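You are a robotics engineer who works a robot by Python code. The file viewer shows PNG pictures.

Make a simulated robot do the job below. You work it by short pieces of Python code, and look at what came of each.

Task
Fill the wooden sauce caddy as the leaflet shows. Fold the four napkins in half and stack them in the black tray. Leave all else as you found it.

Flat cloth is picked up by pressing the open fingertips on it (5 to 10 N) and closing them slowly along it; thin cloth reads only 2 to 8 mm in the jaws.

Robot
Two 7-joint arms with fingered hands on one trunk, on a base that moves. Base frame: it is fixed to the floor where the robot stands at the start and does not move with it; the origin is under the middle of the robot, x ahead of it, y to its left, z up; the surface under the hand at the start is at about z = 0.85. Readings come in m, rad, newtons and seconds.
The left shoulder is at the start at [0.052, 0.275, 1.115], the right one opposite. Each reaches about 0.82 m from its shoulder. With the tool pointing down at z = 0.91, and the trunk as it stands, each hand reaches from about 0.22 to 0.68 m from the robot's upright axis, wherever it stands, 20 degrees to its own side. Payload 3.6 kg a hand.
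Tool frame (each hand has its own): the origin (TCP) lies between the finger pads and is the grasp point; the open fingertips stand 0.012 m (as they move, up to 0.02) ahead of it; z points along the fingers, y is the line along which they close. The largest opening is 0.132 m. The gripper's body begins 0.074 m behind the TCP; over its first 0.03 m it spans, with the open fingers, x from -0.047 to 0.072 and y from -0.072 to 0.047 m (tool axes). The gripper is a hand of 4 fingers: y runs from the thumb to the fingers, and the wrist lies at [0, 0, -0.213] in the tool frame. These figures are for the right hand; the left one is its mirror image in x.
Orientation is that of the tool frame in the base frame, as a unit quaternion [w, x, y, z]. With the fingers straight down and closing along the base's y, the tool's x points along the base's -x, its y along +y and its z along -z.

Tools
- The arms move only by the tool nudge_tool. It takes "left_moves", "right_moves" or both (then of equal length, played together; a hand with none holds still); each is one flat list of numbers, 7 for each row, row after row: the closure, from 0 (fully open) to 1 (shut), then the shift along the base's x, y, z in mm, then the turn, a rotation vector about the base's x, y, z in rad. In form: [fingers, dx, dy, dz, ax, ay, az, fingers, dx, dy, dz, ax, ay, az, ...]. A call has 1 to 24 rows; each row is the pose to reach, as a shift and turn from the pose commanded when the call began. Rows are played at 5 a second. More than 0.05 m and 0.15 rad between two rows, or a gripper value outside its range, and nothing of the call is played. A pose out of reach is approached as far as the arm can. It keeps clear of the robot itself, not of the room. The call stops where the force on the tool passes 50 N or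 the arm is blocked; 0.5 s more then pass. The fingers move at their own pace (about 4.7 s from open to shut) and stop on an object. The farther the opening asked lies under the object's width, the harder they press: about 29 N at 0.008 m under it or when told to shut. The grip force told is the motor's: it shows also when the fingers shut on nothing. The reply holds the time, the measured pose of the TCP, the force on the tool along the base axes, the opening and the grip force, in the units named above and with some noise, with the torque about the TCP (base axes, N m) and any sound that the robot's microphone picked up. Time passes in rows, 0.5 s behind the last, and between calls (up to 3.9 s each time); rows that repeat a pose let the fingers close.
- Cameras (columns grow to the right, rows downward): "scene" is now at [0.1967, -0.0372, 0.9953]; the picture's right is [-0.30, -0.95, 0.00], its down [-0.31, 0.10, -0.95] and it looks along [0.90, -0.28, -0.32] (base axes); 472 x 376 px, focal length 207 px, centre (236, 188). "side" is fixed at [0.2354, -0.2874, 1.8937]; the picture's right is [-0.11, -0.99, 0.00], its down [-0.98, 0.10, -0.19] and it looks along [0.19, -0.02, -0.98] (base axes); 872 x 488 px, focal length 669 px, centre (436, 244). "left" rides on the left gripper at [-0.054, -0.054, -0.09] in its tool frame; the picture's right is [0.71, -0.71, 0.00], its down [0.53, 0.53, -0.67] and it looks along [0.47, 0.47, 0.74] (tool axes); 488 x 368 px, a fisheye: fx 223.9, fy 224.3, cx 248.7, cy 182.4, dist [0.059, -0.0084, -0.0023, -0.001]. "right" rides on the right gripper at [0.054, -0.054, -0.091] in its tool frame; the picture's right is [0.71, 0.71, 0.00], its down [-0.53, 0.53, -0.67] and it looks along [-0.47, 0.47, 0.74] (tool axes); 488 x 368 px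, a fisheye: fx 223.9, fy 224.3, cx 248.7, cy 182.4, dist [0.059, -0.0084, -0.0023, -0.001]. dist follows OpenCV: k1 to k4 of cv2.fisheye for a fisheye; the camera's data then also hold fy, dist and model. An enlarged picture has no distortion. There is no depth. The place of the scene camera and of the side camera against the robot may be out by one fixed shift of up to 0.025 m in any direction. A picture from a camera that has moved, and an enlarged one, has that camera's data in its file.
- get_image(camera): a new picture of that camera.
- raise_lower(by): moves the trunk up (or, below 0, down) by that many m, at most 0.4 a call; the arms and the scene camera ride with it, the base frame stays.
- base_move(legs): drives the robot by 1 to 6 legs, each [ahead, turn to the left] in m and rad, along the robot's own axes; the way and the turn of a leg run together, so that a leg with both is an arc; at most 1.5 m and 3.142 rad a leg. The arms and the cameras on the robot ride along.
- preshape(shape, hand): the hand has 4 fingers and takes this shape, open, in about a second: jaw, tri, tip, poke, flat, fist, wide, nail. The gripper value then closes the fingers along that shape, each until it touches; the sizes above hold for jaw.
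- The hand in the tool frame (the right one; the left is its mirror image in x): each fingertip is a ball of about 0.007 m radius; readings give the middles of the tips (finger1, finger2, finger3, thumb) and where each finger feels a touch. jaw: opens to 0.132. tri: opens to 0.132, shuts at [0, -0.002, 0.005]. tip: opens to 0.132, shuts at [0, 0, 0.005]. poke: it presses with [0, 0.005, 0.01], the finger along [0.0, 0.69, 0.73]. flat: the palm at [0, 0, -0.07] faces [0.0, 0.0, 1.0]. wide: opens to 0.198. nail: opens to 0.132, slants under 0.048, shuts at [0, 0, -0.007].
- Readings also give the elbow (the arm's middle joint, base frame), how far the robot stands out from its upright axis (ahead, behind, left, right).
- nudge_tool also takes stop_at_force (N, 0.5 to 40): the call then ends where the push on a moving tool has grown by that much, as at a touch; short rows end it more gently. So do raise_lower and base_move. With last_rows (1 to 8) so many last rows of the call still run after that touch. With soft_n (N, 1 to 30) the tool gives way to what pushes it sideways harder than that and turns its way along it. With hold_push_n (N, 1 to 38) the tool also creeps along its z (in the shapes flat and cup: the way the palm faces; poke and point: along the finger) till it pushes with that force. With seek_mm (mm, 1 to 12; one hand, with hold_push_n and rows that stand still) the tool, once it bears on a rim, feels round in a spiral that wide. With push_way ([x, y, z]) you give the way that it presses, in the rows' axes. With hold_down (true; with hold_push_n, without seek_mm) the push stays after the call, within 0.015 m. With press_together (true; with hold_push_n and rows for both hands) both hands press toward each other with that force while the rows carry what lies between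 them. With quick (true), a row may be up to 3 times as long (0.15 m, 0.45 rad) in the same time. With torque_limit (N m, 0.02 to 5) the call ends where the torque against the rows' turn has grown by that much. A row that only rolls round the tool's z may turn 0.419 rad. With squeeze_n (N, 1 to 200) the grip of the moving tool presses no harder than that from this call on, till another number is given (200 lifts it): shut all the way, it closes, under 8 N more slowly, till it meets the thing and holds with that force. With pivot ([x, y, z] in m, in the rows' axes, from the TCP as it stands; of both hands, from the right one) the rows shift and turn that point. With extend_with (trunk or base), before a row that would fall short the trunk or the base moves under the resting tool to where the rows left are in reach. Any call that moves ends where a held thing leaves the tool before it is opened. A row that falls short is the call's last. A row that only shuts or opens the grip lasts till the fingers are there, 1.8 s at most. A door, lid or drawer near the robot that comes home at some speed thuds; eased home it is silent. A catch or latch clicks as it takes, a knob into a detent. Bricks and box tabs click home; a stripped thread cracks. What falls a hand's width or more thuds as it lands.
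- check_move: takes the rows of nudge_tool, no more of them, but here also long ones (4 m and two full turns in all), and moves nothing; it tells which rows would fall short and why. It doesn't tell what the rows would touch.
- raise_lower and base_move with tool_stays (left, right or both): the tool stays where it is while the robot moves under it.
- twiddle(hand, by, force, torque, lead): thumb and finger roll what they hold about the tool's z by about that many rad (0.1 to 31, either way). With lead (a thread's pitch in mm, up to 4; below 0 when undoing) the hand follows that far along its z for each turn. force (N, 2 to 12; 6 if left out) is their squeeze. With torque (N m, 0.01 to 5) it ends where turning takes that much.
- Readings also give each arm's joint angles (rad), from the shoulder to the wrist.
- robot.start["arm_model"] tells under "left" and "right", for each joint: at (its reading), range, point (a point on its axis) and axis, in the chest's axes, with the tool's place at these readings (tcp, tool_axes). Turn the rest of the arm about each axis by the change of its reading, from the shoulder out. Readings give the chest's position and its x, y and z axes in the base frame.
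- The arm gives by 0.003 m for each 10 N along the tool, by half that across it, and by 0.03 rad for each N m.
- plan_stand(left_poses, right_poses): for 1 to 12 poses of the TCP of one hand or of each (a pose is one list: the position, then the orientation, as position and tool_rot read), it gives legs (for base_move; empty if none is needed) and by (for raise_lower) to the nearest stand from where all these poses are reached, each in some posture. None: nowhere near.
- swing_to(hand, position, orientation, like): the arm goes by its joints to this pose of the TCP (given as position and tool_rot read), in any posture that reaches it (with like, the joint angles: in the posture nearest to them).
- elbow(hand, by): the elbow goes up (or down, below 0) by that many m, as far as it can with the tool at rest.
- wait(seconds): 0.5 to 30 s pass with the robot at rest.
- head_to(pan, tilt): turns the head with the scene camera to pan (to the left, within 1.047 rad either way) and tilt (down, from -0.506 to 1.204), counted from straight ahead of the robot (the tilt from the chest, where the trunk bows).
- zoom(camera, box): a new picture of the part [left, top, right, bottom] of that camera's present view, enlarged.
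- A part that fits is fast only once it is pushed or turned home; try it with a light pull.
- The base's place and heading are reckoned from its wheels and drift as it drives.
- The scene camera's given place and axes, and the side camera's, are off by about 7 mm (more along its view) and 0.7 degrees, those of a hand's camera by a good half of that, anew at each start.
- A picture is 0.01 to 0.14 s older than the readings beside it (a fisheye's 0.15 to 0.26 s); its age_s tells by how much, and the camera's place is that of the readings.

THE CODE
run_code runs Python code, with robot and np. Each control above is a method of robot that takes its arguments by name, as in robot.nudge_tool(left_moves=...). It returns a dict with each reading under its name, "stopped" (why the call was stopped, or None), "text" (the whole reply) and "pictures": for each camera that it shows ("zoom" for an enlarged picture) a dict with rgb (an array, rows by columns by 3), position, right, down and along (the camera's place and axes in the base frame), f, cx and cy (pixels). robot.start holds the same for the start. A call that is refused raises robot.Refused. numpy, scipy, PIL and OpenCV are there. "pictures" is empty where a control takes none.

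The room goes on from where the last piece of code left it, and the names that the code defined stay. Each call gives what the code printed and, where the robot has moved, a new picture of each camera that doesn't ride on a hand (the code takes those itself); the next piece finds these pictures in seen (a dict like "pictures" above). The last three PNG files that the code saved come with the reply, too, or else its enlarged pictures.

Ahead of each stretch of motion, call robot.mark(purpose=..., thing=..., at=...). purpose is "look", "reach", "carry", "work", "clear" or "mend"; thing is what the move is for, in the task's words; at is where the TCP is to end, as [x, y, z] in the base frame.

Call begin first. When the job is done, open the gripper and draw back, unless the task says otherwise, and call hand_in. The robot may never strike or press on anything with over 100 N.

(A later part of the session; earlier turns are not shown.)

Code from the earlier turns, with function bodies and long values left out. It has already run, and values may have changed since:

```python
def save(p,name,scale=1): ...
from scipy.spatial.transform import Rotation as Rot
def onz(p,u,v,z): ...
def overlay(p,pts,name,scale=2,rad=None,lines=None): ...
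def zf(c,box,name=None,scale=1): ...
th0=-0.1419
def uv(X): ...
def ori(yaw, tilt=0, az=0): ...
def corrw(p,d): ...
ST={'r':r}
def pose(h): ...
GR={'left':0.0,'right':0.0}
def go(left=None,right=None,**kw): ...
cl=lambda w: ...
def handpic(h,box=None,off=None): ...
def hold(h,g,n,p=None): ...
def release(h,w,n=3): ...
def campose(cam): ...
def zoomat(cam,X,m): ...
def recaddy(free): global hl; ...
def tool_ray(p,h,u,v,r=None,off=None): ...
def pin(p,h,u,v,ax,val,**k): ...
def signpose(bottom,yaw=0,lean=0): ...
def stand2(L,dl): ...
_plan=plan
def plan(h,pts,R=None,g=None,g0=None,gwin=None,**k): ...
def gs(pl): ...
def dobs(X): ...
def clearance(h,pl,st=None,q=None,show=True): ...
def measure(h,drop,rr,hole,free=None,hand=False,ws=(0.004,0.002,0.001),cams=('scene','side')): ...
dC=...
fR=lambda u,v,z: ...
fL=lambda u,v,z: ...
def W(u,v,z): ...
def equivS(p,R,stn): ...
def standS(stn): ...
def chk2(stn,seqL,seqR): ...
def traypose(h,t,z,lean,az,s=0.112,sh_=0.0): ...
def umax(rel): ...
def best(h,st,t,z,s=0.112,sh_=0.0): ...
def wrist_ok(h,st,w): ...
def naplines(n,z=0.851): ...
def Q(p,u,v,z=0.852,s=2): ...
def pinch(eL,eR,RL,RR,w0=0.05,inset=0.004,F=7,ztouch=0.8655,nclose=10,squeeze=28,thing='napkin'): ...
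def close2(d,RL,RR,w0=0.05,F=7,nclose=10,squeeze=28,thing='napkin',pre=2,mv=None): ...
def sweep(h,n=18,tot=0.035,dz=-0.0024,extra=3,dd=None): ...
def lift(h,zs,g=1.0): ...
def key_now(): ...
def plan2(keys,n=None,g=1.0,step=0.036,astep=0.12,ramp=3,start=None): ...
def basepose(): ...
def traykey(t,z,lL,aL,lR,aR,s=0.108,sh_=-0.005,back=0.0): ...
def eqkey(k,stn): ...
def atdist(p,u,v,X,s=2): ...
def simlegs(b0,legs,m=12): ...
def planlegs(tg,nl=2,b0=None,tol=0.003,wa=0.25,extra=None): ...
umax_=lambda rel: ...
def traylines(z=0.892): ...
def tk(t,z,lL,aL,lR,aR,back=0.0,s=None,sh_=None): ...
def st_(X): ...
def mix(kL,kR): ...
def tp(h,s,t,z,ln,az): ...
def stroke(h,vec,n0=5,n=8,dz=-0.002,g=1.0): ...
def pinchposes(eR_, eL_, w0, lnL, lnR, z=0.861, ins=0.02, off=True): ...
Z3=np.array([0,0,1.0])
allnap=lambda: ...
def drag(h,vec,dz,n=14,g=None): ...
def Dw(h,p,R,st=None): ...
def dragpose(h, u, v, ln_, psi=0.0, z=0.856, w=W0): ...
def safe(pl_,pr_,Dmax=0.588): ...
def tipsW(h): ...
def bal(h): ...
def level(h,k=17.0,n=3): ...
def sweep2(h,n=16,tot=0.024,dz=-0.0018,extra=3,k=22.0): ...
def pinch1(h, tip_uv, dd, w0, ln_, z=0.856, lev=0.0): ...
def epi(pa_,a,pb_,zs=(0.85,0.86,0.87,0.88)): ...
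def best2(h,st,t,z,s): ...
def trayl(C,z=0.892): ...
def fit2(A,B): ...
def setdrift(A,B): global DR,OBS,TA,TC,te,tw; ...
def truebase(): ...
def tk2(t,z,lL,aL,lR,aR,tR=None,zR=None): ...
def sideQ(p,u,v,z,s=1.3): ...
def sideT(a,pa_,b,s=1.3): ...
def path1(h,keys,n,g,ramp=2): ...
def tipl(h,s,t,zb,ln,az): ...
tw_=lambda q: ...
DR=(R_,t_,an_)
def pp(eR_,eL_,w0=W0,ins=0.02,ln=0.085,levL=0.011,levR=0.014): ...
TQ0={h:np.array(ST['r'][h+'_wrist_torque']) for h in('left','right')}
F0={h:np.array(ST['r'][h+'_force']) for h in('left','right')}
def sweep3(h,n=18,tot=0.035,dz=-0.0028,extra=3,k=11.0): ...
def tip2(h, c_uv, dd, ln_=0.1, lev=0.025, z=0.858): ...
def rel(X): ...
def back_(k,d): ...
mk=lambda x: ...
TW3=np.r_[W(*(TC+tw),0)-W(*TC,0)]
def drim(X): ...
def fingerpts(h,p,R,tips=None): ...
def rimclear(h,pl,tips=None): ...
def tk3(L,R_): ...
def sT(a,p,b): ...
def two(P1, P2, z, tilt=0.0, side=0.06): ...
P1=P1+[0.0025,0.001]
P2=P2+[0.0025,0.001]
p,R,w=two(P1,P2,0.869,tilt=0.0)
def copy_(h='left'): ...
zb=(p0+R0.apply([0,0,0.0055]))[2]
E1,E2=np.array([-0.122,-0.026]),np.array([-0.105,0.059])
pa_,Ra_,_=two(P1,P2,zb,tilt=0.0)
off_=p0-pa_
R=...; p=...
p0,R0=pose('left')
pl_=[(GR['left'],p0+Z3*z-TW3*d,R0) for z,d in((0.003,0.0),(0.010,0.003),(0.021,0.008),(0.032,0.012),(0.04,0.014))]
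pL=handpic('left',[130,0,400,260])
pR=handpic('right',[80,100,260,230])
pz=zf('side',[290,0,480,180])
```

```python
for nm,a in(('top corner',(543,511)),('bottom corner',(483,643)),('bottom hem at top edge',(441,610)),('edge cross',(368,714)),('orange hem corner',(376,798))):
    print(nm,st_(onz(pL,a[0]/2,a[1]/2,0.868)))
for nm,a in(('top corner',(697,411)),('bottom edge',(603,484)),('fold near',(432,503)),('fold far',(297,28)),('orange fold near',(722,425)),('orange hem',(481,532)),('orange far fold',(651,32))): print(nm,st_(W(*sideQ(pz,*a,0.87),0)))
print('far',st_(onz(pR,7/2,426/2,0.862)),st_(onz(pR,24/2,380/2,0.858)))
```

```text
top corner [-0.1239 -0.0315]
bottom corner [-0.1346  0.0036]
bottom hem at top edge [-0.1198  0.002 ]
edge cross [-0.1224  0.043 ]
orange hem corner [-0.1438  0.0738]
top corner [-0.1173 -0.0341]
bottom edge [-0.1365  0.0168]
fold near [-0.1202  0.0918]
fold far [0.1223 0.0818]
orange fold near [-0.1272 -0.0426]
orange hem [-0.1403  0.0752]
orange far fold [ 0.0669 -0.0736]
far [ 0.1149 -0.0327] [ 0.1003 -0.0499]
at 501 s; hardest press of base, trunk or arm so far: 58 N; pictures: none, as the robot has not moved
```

```python
print([k for k in robot.start.keys()])
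print(robot.start['text'][:1500])
```

```text
['stopped', 'text', 'time', 'left_position', 'left_tool_rot', 'left_force', 'left_wrist_torque', 'left_gripper_width', 'left_grasp_force', 'left_shape', 'left_fingertips', 'left_joint angles', 'left_elbow', 'right_position', 'right_tool_rot', 'right_force', 'right_wrist_torque', 'right_gripper_width', 'right_grasp_force', 'right_shape', 'right_fingertips', 'right_joint angles', 'right_elbow', 'trunk travel left (down, up)', 'robot x, y, heading', 'stands out', 'chest position', 'chest axes', 'head pan, tilt', 'pictures', 'arm_model']
time: 0.0
left_position: [0.4345, 0.0871, 1.0599]
left_tool_rot: [-0.004, 0.0, 1.0, 0.003]
left_force: [0.0, 0.0, 0.0]
left_wrist_torque: [0.0, 0.0, 0.0]
left_gripper_width: 0.1318
left_grasp_force: 0.0
left_shape: jaw
left_fingertips: [[-0.0725, 0.0002, 0.0055], [0.0001, 0.0734, 0.005], [0.0726, -0.0007, 0.0049], [0.0004, -0.0731, 0.0047]]
left_joint angles: [1.894, 0.757, -1.258, 1.62, -1.192, 1.698, -0.272]
left_elbow: [0.3321, 0.3532, 1.2301]
right_position: [0.3756, -0.306, 1.0603]
right_tool_rot: [-0.003, -0.003, 1.0, -0.004]
right_force: [0.0, 0.0, 0.0]
right_wrist_torque: [0.0, 0.0, 0.0]
right_gripper_width: 0.1318
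right_grasp_force: 0.1
right_shape: jaw
right_fingertips: [[0.0723, -0.0003, 0.0049], [-0.0004, 0.0715, 0.0053], [-0.0722, 0.0006, 0.0056], [-0.0003, -0.0729, 0.0053]]
right_joint angles: [1.778, 1.473, -1.248, 2.044, -1.114, 1.712, 2.56]
right_elbow: [0.1991, -0.5281, 1.224]
trunk travel left (down, up): [-0.367, 0.309]
robot x, y, heading: [0.0011, 0.0018, 0.003]
stands out: [0.52, 0.26, 0.41, 0.6]
chest position: [0.0124, 0.0, 1.0899]
chest axes: [[0.9985, 0.0, -0.0542], [0.0, 1.0, 0.0], [0.0542, 0.0, 0.9985]]
head pan, tilt: [-0.304, 0.326]
at 501 s; hardest press of base, trunk or arm so far: 58 N; pictures: none, as the robot has not moved
```

```python
P1,P2=np.array([-0.105,-0.022]),np.array([-0.105,0.038])
p,R,w=two(P1,P2,0.871,tilt=0.035); W1=w
TQ0['left']=np.array(ST['r']['left_wrist_torque']); F0['left']=np.array(ST['r']['left_force'])
pl_=plan('left',[p+0.02*Z3,p],R,g=cl(w),n=7,rad_=0.008,ramp=1,rwin=(0,0.5)); print(rimclear('left',pl_))
if safe(pl_,None):
    robot.mark(purpose='mend',thing='green napkin',at=[float(x) for x in p])
    r=go(pl_,None)
    r=go(hold('left',cl(w),6),None,hold_push_n=8); copy_()
    pL=handpic('left',[150,30,400,270]); overlay(pL,list(tipsW('left')),'hl.png',2)
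```

```text
[0.03  0.029 0.025 0.021 0.018 0.014 0.013]
left Dmax 0.524 q2min 0.52 clear [0.124 0.124 0.231 0.069] g 0.65 0.65
every row is in reach
left t 502.6 pos [0.6606, -0.2394, 0.8767] zdir [ 0.044  0.057 -0.997] yaw 0.292 F [-0.3, -0.1, 0.3] w 0.0462 grip 0.0 q [1.422, 0.515, -1.422, 1.236, -1.667, 1.405, -0.049]
left joints allow a turn about the tool's z of: [2.967, -2.967]
hardest press of base, trunk or arm so far: 58 N
stops so far: 2
left t 504.1 pos [0.661, -0.2393, 0.8671] zdir [ 0.049  0.052 -0.997] yaw 0.292 F [-1.0, -0.6, 7.9] w 0.0472 grip 0.1 q [1.407, 0.508, -1.428, 1.225, -1.679, 1.384, -0.054]
left joints allow a turn about the tool's z of: [2.793, -3.142]
hardest press of base, trunk or arm so far: 58 N
stops so far: 2
Fz 7.7 cop y (finger2 +) -0.0107 cop x -0.0074 [[-0.0899, 0.0003, -0.004], [0.0001, 0.0298, 0.0047], [0.0972, -0.0003, -0.0102], [0.0003, -0.0292, 0.0048]]
at 504 s; hardest press of base, trunk or arm so far: 58 N; pictures: scene, side, hl.png
```

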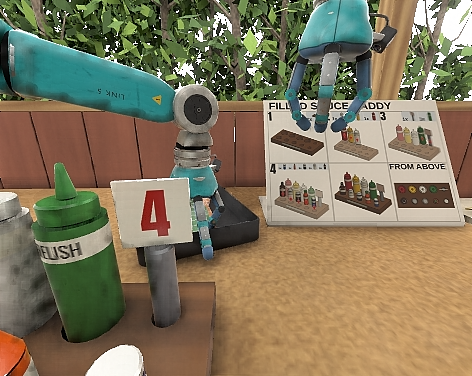

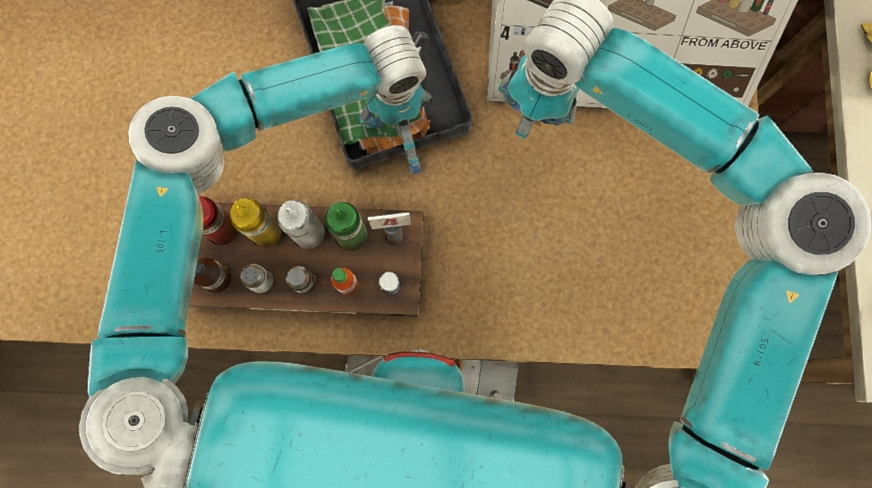

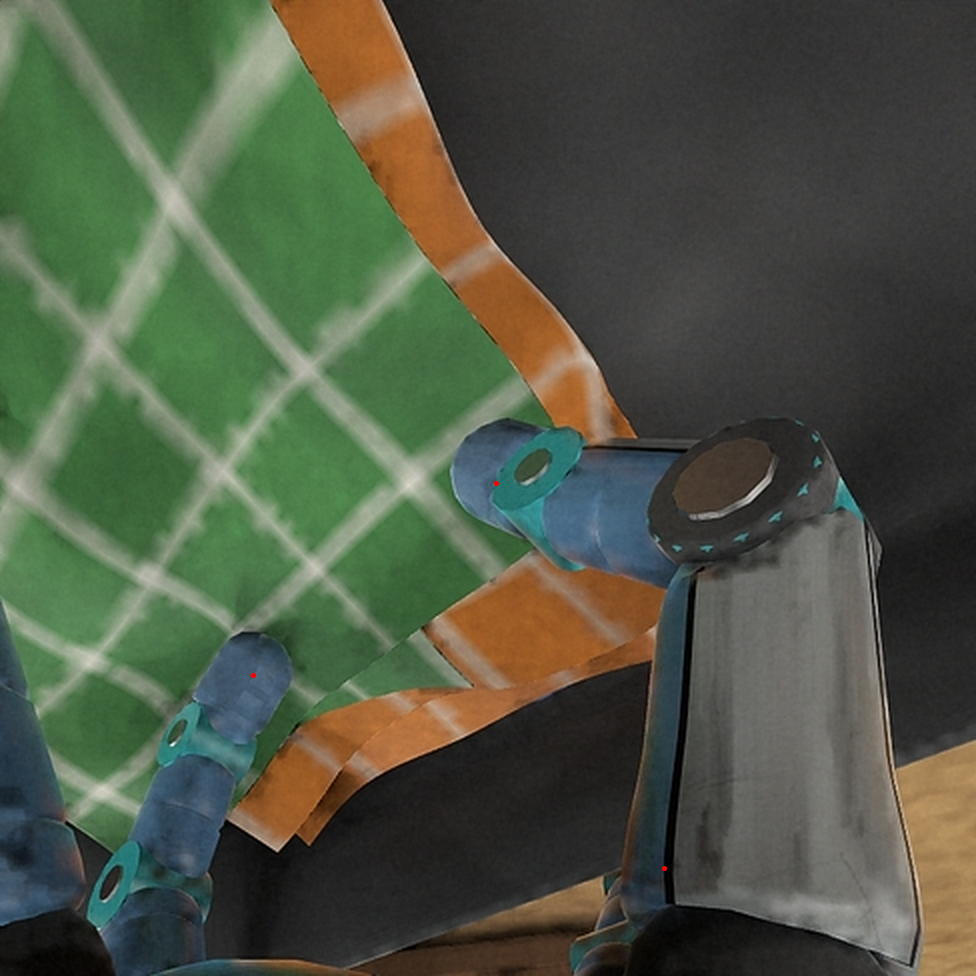

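```python
p0,R0=pose('left'); R1=Rot.from_rotvec(R0.apply([0,1,0])*0.015)*Rot.from_rotvec(np.cross(R0.apply([0,1,0]),Z3)*(-0.016))*R0
robot.mark(purpose='mend',thing='green napkin',at=[float(x) for x in p0])
r=go([(cl(W1),p0,R1)]+[(1.0,p0-Z3*0.0003,R1)]*14,None,hold_push_n=8,squeeze_n=25); copy_()
pL=handpic('left',[150,30,400,270]); save(pL,'hl0.png',2)
r=go(lift('left',[0.002,0.008,0.018,0.03,0.04]),None,squeeze_n=25); print(r['left_fingertips'])
pL=handpic('left',[130,0,420,280]); save(pL,'hl.png',2)
ps=corrw(zf('scene',[170,150,270,250]),dC); save(ps,'sc.png',2)
```

```text
left t 510.1 pos [0.6605, -0.2393, 0.864] zdir [ 0.036  0.028 -0.999] yaw 0.29 F [-0.9, 0.4, 8.2] w 0.0162 grip 25.1 q [1.395, 0.515, -1.419, 1.225, -1.67, 1.368, -0.07]
left_touch: [-, -, [0.0602, -0.0009, -0.0324], -]
left joints allow a turn about the tool's z of: [2.793, -3.142]
hardest press of base, trunk or arm so far: 58 N
stops so far: 2
Fz 8.0 cop y (finger2 +) -0.0048 cop x -0.0008 [[-0.0754, 0.0002, 0.0036], [-0.0004, 0.0038, 0.0002], [0.0782, -0.0001, 0.0019], [0.0002, -0.0098, 0.0017]]
left t 511.6 pos [0.6608, -0.2378, 0.9001] zdir [ 0.034  0.029 -0.999] yaw 0.29 F [-0.3, 0.2, 0.1] w 0.0128 grip 11.1 q [1.443, 0.553, -1.393, 1.269, -1.632, 1.426, -0.058]
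left joints allow a turn about the tool's z of: [2.793, -2.967]
hardest press of base, trunk or arm so far: 58 N
stops so far: 2
[[-0.0756, 0.0001, 0.0042], [-0.0003, 0.0027, 0.0009], [0.0739, 0.0001, 0.0041], [-0.0002, -0.0109, 0.0032]]
at 512 s; hardest press of base, trunk or arm so far: 58 N; pictures: scene, side, hl0.png, hl.png, sc.png
```

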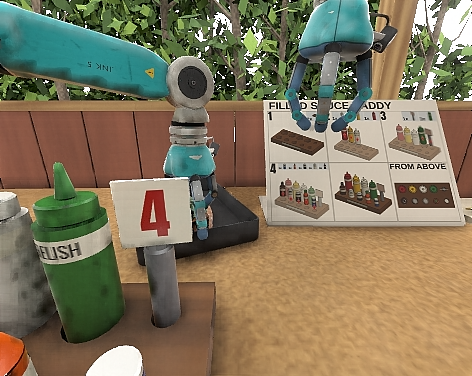

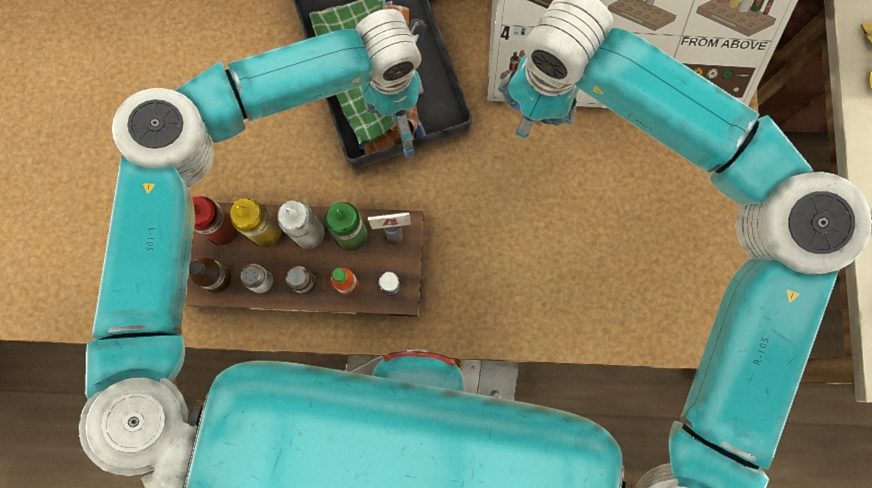

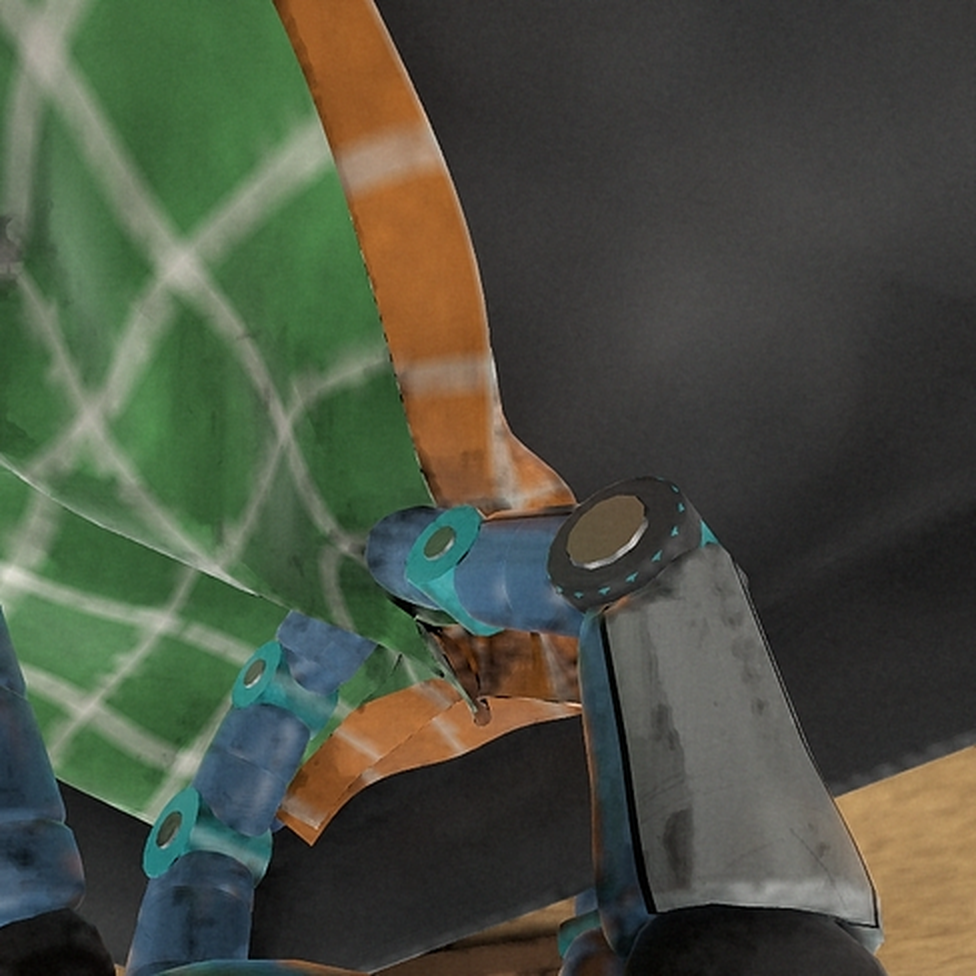

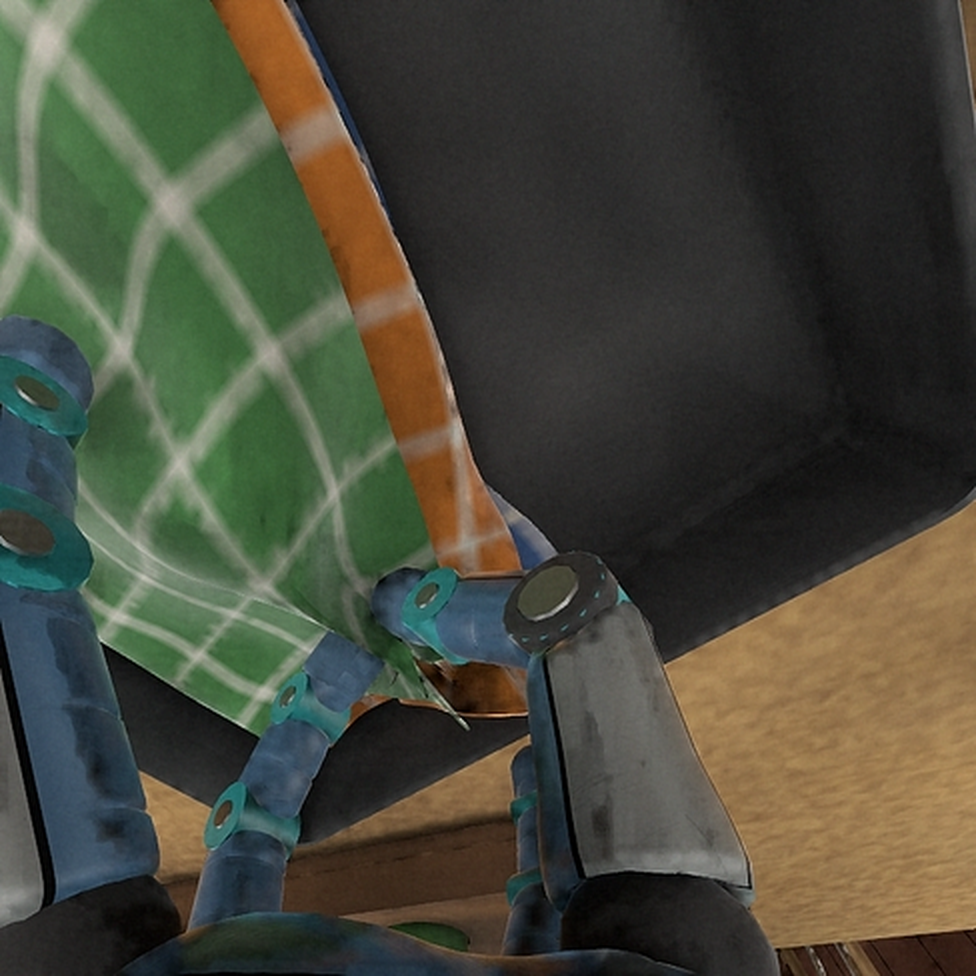

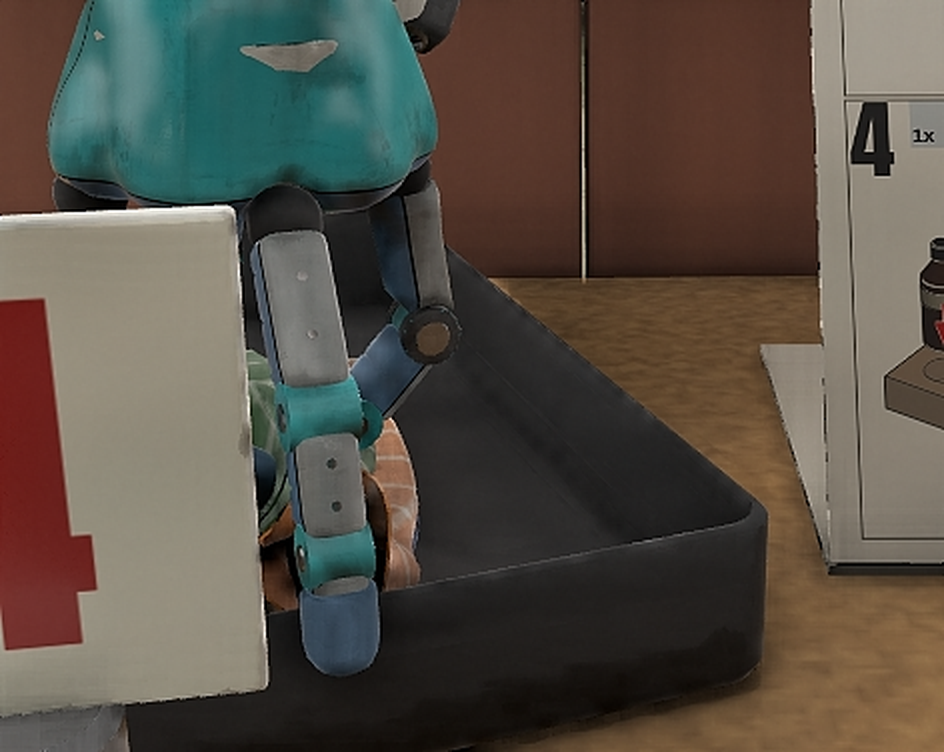

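```python
pR=handpic('right',[110,110,260,230]); save(pR,'hr.png',2)
pz=zf('side',[330,60,460,170]); save(pz,'sd.png',1.3)
pL=handpic('left',[220,130,330,230]); save(pL,'hl.png',2)
```

```text
at 512 s; hardest press of base, trunk or arm so far: 58 N; pictures: hr.png, sd.png, hl.png
```

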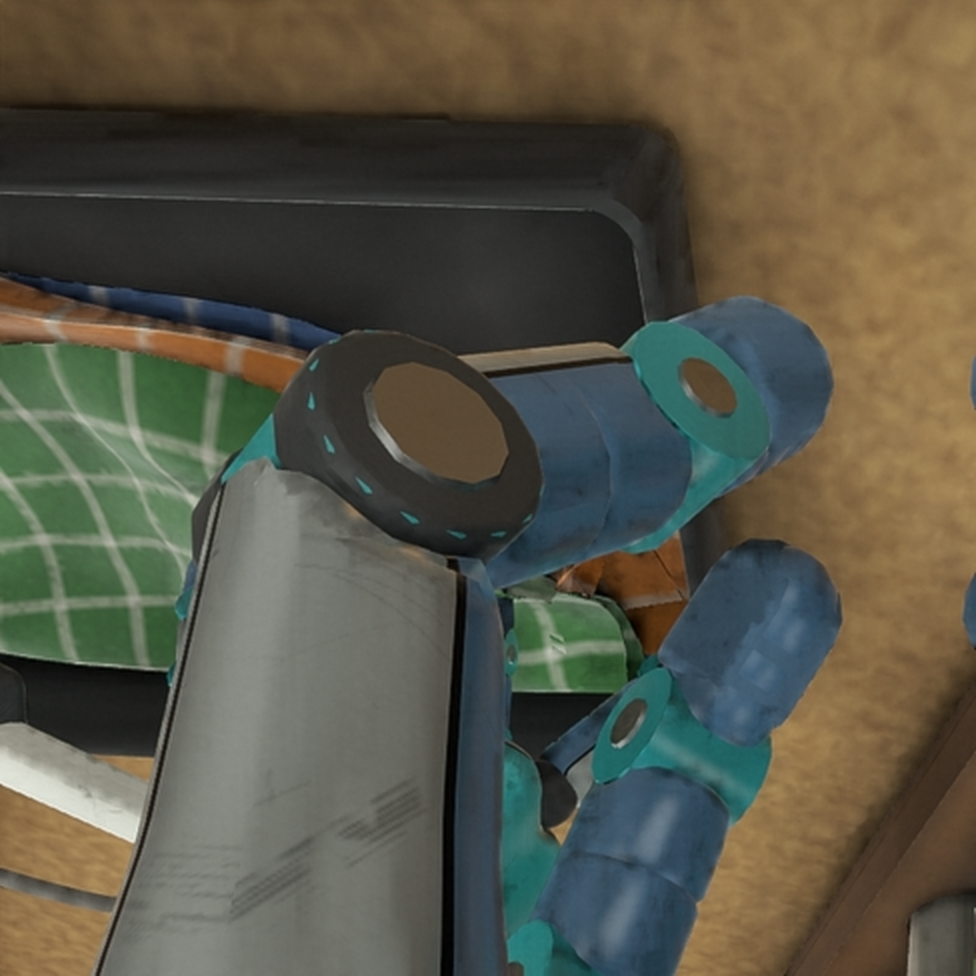

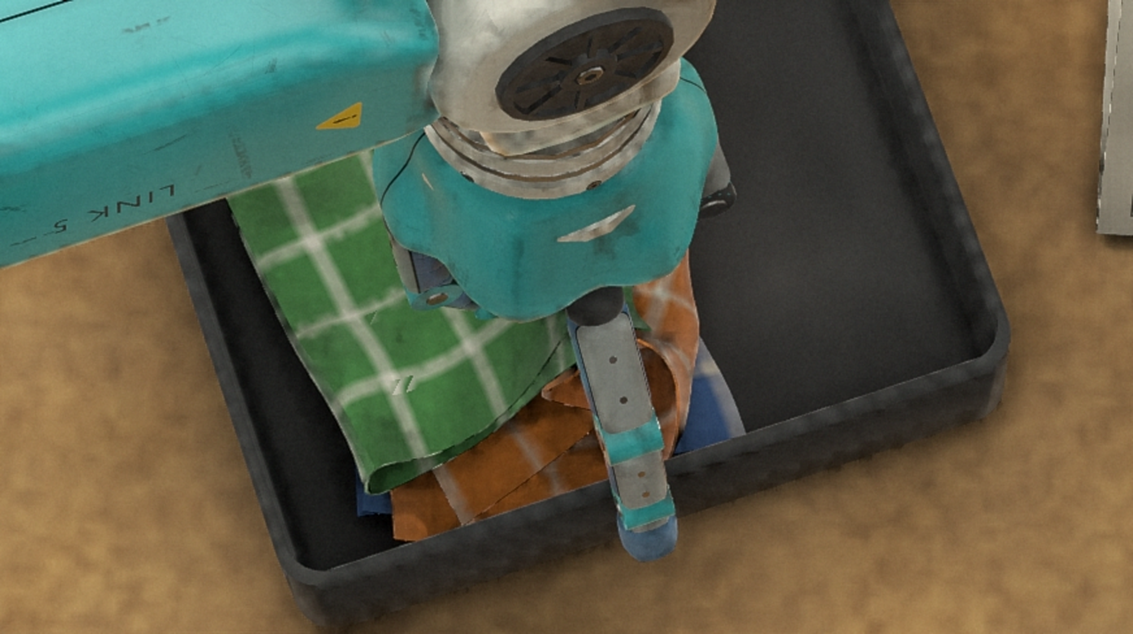

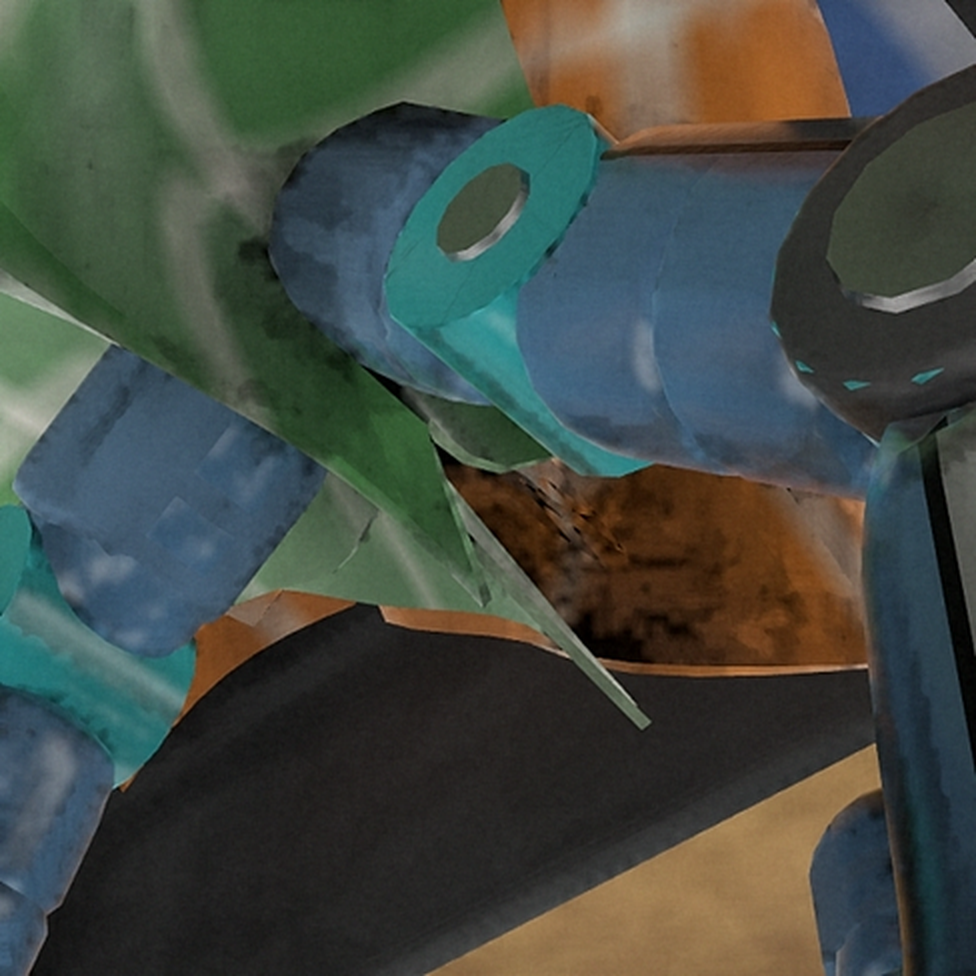

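```python
def Wd(u,v,z): return W(*(DR[0]@np.array([u,v])+DR[1]),z)     # world place -> told frame
def uvw(X): return (DR[0].T@(uv(X)-DR[1])).round(3)
p0,R0=pose('left'); print(uvw(p0))
lean=lambda R,ln,az: Rot.from_rotvec(np.array([np.sin(th0+az),-np.cos(th0+az),0])*ln)*R
R0u=ori(np.arctan2(*R0.apply([0,1,0])[[1,0]])-np.pi/2)
K=[(tp('left',-0.07,0.005,1.0,0,0)[0],lean(R0u,0.15,-0.1)),(tp('left',-0.05,-0.01,1.14,0,0)[0],lean(R0u,0.3,-0.2)),(tp('left',-0.09,-0.03,1.225,0,0)[0],lean(R0u,0.3,-0.4)),(Wd(0.62,-0.27,1.235),lean(R0u,0.2,-0.8))]
kR=(Wd(0.52,-0.52,1.08),pose('right')[1]); pr0=pose('right')
pl_,pr_=plan2([K[0]+(pr0[0]*0.7+kR[0]*0.3,kR[1]),K[1]+(pr0[0]*0.3+kR[0]*0.7,kR[1]),K[2]+kR,K[3]+kR],n=20,g=1.0); pr_=[(cl(0.05),a,b) for _,a,b in pr_]
if safe(pl_,pr_):
    robot.mark(purpose='mend',thing='green napkin',at=[float(x) for x in pl_[-1][1]])
    r=go(pl_,pr_)
    ps=corrw(zf('scene',[120,0,340,260]),dC); save(ps,'sc.png',2)
    pR=handpic('right'); save(pR,'hr.png',2)
    pL=handpic('left'); save(pL,'hl.png',2)
```

```text
[ 0.671 -0.173]
left Dmax 0.544 q2min 0.51 clear [0.13  0.133 0.239 0.083] g 1.0 1.0
right Dmax 0.49 q2min 0.66 clear [0.187 0.166 0.293 0.269] g 0.62 0.62
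every row is in reach
left t 516.2 pos [0.6024, -0.3305, 1.2354] zdir [ 0.114 -0.154 -0.981] yaw 0.291 F [-0.5, 0.1, -0.1] w 0.0118 grip 11.1 q [1.988, 0.501, -1.114, 1.084, -1.344, 1.77, 0.033]
right t 516.2 pos [0.4814, -0.5707, 1.0805] zdir [ 0.049  0.015 -0.999] yaw 1.074 F [-0.2, 0.1, -0.3] w 0.0493 grip 0.1 q [1.604, 1.196, -1.225, 1.911, -1.321, 1.595, 1.349]
left joints allow a turn about the tool's z of: [2.967, -2.967]
right joints allow a turn about the tool's z of: [1.571, -4.363]
hardest press of base, trunk or arm so far: 58 N
stops so far: 2
at 517 s; hardest press of base, trunk or arm so far: 58 N; pictures: scene, side, sc.png, hr.png, hl.png
```

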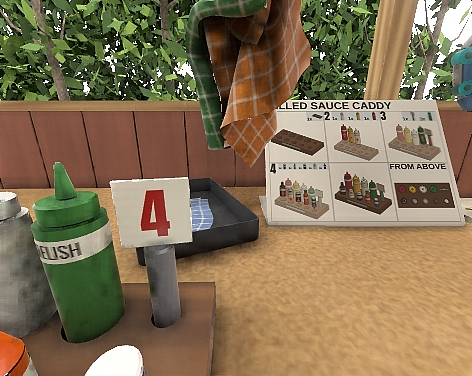

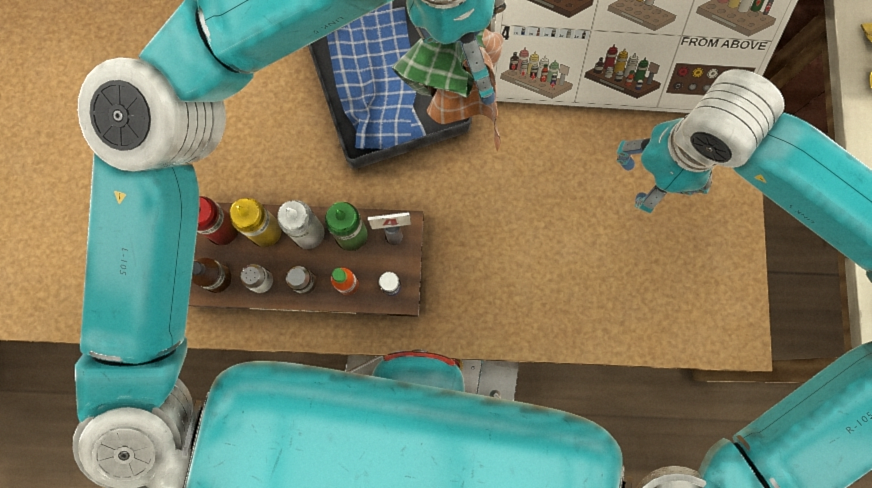

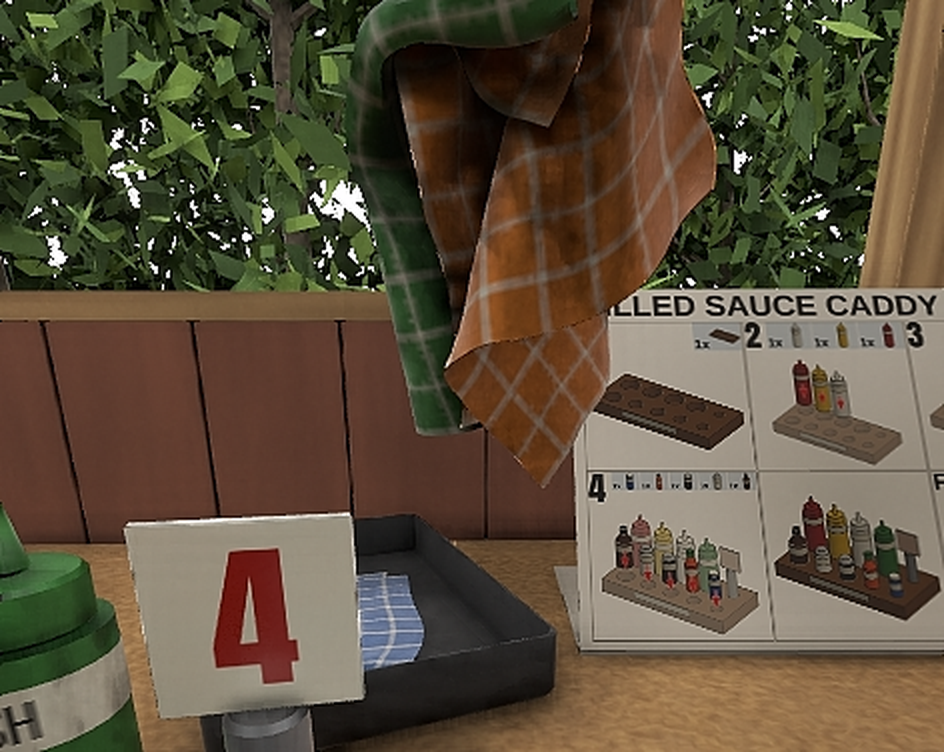

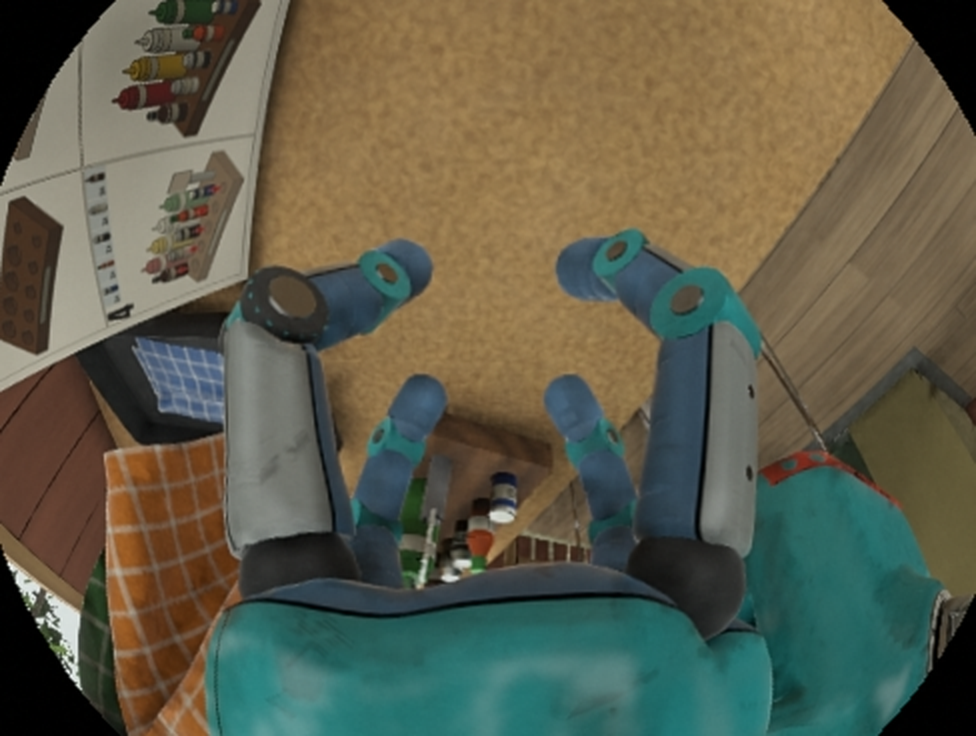

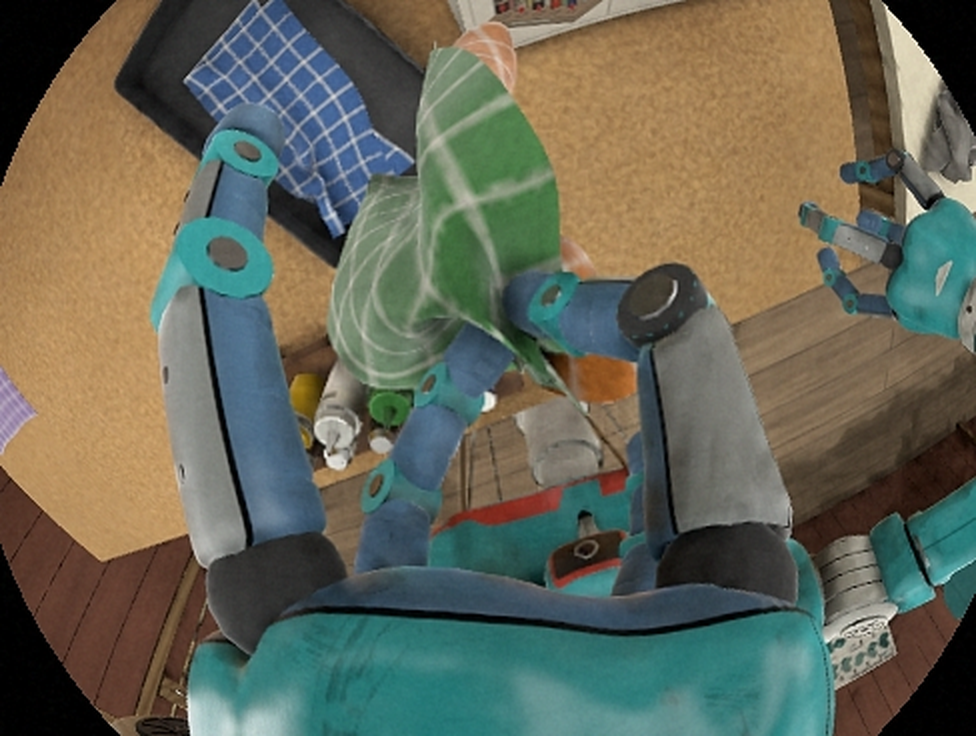

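```python
def sidepic(box):
    p=zf('side',box); q=dict(p); R=Rot.from_rotvec([0,0,DR[2]]); o=np.array(p['position'])
    q['position']=W(*(DR[0]@uv(o)+DR[1]),o[2])
    for k in('right','down','along'): q[k]=R.apply(np.array(p[k]))
    return q
pz=sidepic([310,0,540,175]); save(pz,'sd.png',1.3)
ps=corrw(zf('scene',[170,0,340,175]),dC); save(ps,'sc.png',2)
pR=handpic('right',[20,190,150,368]); save(pR,'hr.png',2)
```

```text
at 518 s; hardest press of base, trunk or arm so far: 58 N; pictures: sd.png, sc.png, hr.png
```

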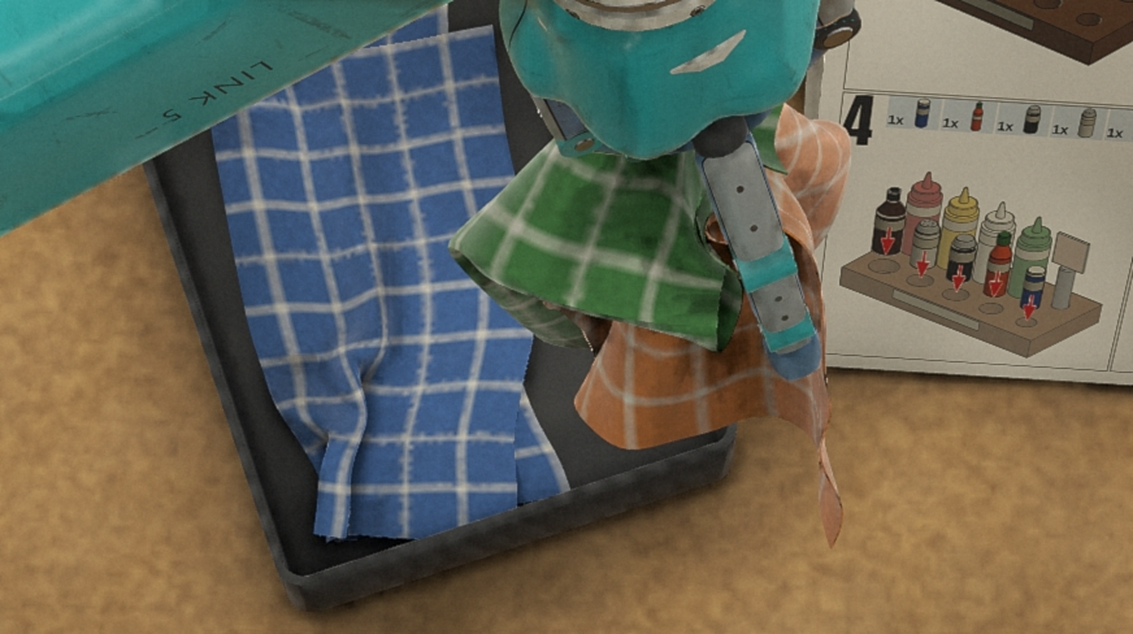

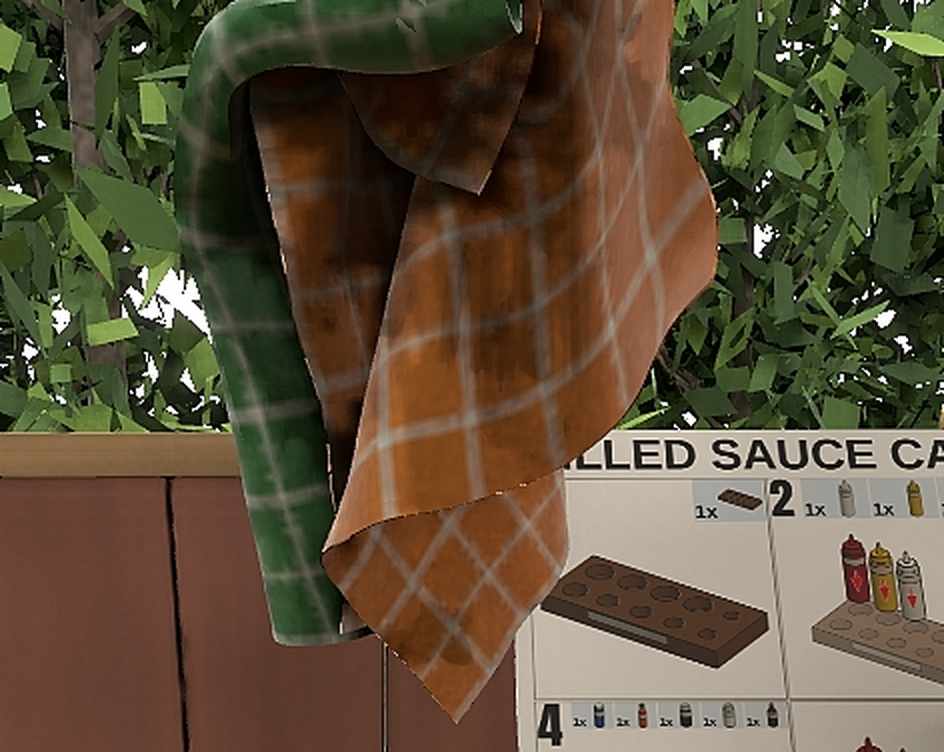

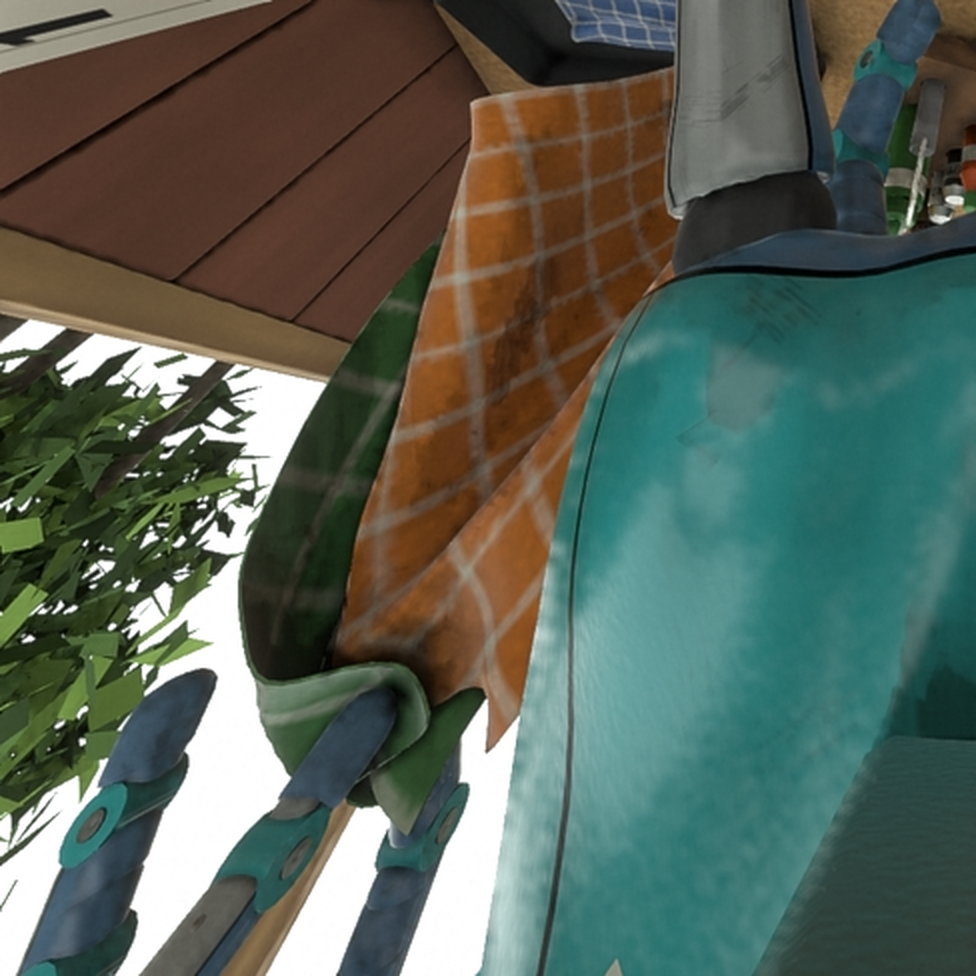

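```python
import inspect
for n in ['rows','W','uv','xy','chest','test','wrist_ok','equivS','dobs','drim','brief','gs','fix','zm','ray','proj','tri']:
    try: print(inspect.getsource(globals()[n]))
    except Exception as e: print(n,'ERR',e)
print(ST['r']['text'])
pz=sidepic([310,0,540,175]); save(pz,'a.png',1.3)
pf=zf('side',[0,0,872,488]); save(pf,'b.png',1.3)
ps=campose('scene'); save(ps,'c.png',2)
```

```text
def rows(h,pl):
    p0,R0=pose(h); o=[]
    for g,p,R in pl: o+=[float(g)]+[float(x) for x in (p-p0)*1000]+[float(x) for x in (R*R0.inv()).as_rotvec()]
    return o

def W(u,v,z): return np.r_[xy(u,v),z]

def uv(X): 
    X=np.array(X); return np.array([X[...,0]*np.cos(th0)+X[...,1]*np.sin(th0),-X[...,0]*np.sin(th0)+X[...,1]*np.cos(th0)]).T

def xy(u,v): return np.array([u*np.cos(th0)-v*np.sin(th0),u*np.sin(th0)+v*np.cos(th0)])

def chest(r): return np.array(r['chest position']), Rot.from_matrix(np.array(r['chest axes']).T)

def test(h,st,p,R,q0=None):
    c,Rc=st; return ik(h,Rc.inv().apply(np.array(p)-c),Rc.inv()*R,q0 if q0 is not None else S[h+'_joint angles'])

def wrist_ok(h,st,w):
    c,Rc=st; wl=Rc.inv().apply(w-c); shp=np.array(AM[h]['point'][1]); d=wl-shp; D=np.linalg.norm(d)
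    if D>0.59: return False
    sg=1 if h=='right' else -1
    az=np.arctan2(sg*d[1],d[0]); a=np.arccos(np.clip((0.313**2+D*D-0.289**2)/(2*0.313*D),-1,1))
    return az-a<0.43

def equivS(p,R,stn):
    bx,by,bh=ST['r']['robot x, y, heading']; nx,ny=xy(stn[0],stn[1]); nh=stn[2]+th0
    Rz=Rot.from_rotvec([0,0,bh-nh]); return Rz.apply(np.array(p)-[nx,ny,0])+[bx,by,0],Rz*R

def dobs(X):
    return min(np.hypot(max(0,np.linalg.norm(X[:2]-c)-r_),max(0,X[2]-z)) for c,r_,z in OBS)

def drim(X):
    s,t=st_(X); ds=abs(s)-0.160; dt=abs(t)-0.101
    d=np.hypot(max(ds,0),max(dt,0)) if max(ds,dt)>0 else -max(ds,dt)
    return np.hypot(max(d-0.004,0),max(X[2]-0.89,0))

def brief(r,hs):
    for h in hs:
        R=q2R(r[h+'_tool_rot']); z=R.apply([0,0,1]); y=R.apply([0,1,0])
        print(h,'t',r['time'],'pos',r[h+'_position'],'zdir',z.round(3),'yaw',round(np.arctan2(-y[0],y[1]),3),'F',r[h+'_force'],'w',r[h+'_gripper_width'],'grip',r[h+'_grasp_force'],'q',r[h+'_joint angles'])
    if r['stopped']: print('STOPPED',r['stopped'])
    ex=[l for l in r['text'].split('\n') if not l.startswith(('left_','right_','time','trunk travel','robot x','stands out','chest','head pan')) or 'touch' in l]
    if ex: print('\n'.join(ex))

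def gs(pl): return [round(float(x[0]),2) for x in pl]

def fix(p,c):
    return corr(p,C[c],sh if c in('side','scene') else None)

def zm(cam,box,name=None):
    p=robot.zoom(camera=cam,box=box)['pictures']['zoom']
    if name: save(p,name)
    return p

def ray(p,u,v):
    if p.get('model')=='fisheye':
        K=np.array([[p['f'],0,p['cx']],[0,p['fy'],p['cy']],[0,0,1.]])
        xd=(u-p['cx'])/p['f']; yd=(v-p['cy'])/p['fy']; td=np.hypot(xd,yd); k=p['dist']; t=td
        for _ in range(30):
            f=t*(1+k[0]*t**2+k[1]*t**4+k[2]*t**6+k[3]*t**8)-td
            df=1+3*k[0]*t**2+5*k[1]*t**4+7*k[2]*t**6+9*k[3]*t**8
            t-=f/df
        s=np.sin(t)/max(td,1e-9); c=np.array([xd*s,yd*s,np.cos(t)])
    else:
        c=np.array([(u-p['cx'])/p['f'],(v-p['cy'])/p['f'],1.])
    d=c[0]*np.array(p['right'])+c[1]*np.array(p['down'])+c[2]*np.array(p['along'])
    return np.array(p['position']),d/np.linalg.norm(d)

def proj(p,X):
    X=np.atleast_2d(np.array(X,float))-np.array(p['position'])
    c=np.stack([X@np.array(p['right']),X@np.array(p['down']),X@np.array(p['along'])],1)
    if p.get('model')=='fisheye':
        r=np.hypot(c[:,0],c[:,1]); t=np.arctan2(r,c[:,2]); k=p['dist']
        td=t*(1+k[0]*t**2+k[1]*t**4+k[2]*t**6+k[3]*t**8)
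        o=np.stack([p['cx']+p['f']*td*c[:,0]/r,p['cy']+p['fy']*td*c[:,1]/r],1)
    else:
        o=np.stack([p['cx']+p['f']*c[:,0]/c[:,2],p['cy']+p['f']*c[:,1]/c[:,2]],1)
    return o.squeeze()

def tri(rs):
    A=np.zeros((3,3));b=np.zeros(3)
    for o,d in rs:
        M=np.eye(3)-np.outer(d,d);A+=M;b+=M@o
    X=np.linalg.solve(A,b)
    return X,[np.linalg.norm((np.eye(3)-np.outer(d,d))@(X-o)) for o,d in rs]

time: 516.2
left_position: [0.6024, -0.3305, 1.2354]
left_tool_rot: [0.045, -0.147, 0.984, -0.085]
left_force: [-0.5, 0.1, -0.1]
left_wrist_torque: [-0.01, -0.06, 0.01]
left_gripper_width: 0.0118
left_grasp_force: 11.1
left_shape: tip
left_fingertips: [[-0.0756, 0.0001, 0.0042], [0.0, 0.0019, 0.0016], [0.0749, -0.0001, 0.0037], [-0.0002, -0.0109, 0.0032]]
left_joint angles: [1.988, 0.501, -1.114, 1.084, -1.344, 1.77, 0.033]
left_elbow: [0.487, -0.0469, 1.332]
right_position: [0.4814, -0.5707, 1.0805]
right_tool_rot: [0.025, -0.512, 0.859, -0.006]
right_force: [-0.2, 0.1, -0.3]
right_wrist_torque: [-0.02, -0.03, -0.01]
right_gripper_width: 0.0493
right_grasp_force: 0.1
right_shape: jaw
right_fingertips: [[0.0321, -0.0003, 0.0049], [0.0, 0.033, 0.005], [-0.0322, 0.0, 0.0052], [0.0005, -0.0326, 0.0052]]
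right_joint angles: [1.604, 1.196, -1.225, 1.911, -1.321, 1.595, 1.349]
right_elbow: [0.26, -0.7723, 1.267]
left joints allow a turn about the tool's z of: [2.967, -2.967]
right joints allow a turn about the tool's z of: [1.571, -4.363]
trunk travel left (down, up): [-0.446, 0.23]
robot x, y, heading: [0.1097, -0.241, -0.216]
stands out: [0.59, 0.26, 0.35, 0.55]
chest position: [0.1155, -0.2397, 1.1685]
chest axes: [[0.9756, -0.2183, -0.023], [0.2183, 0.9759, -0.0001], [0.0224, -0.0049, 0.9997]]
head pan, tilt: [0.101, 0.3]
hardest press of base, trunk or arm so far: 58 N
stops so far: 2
at 518 s; hardest press of base, trunk or arm so far: 58 N; pictures: a.png, b.png, c.png
```

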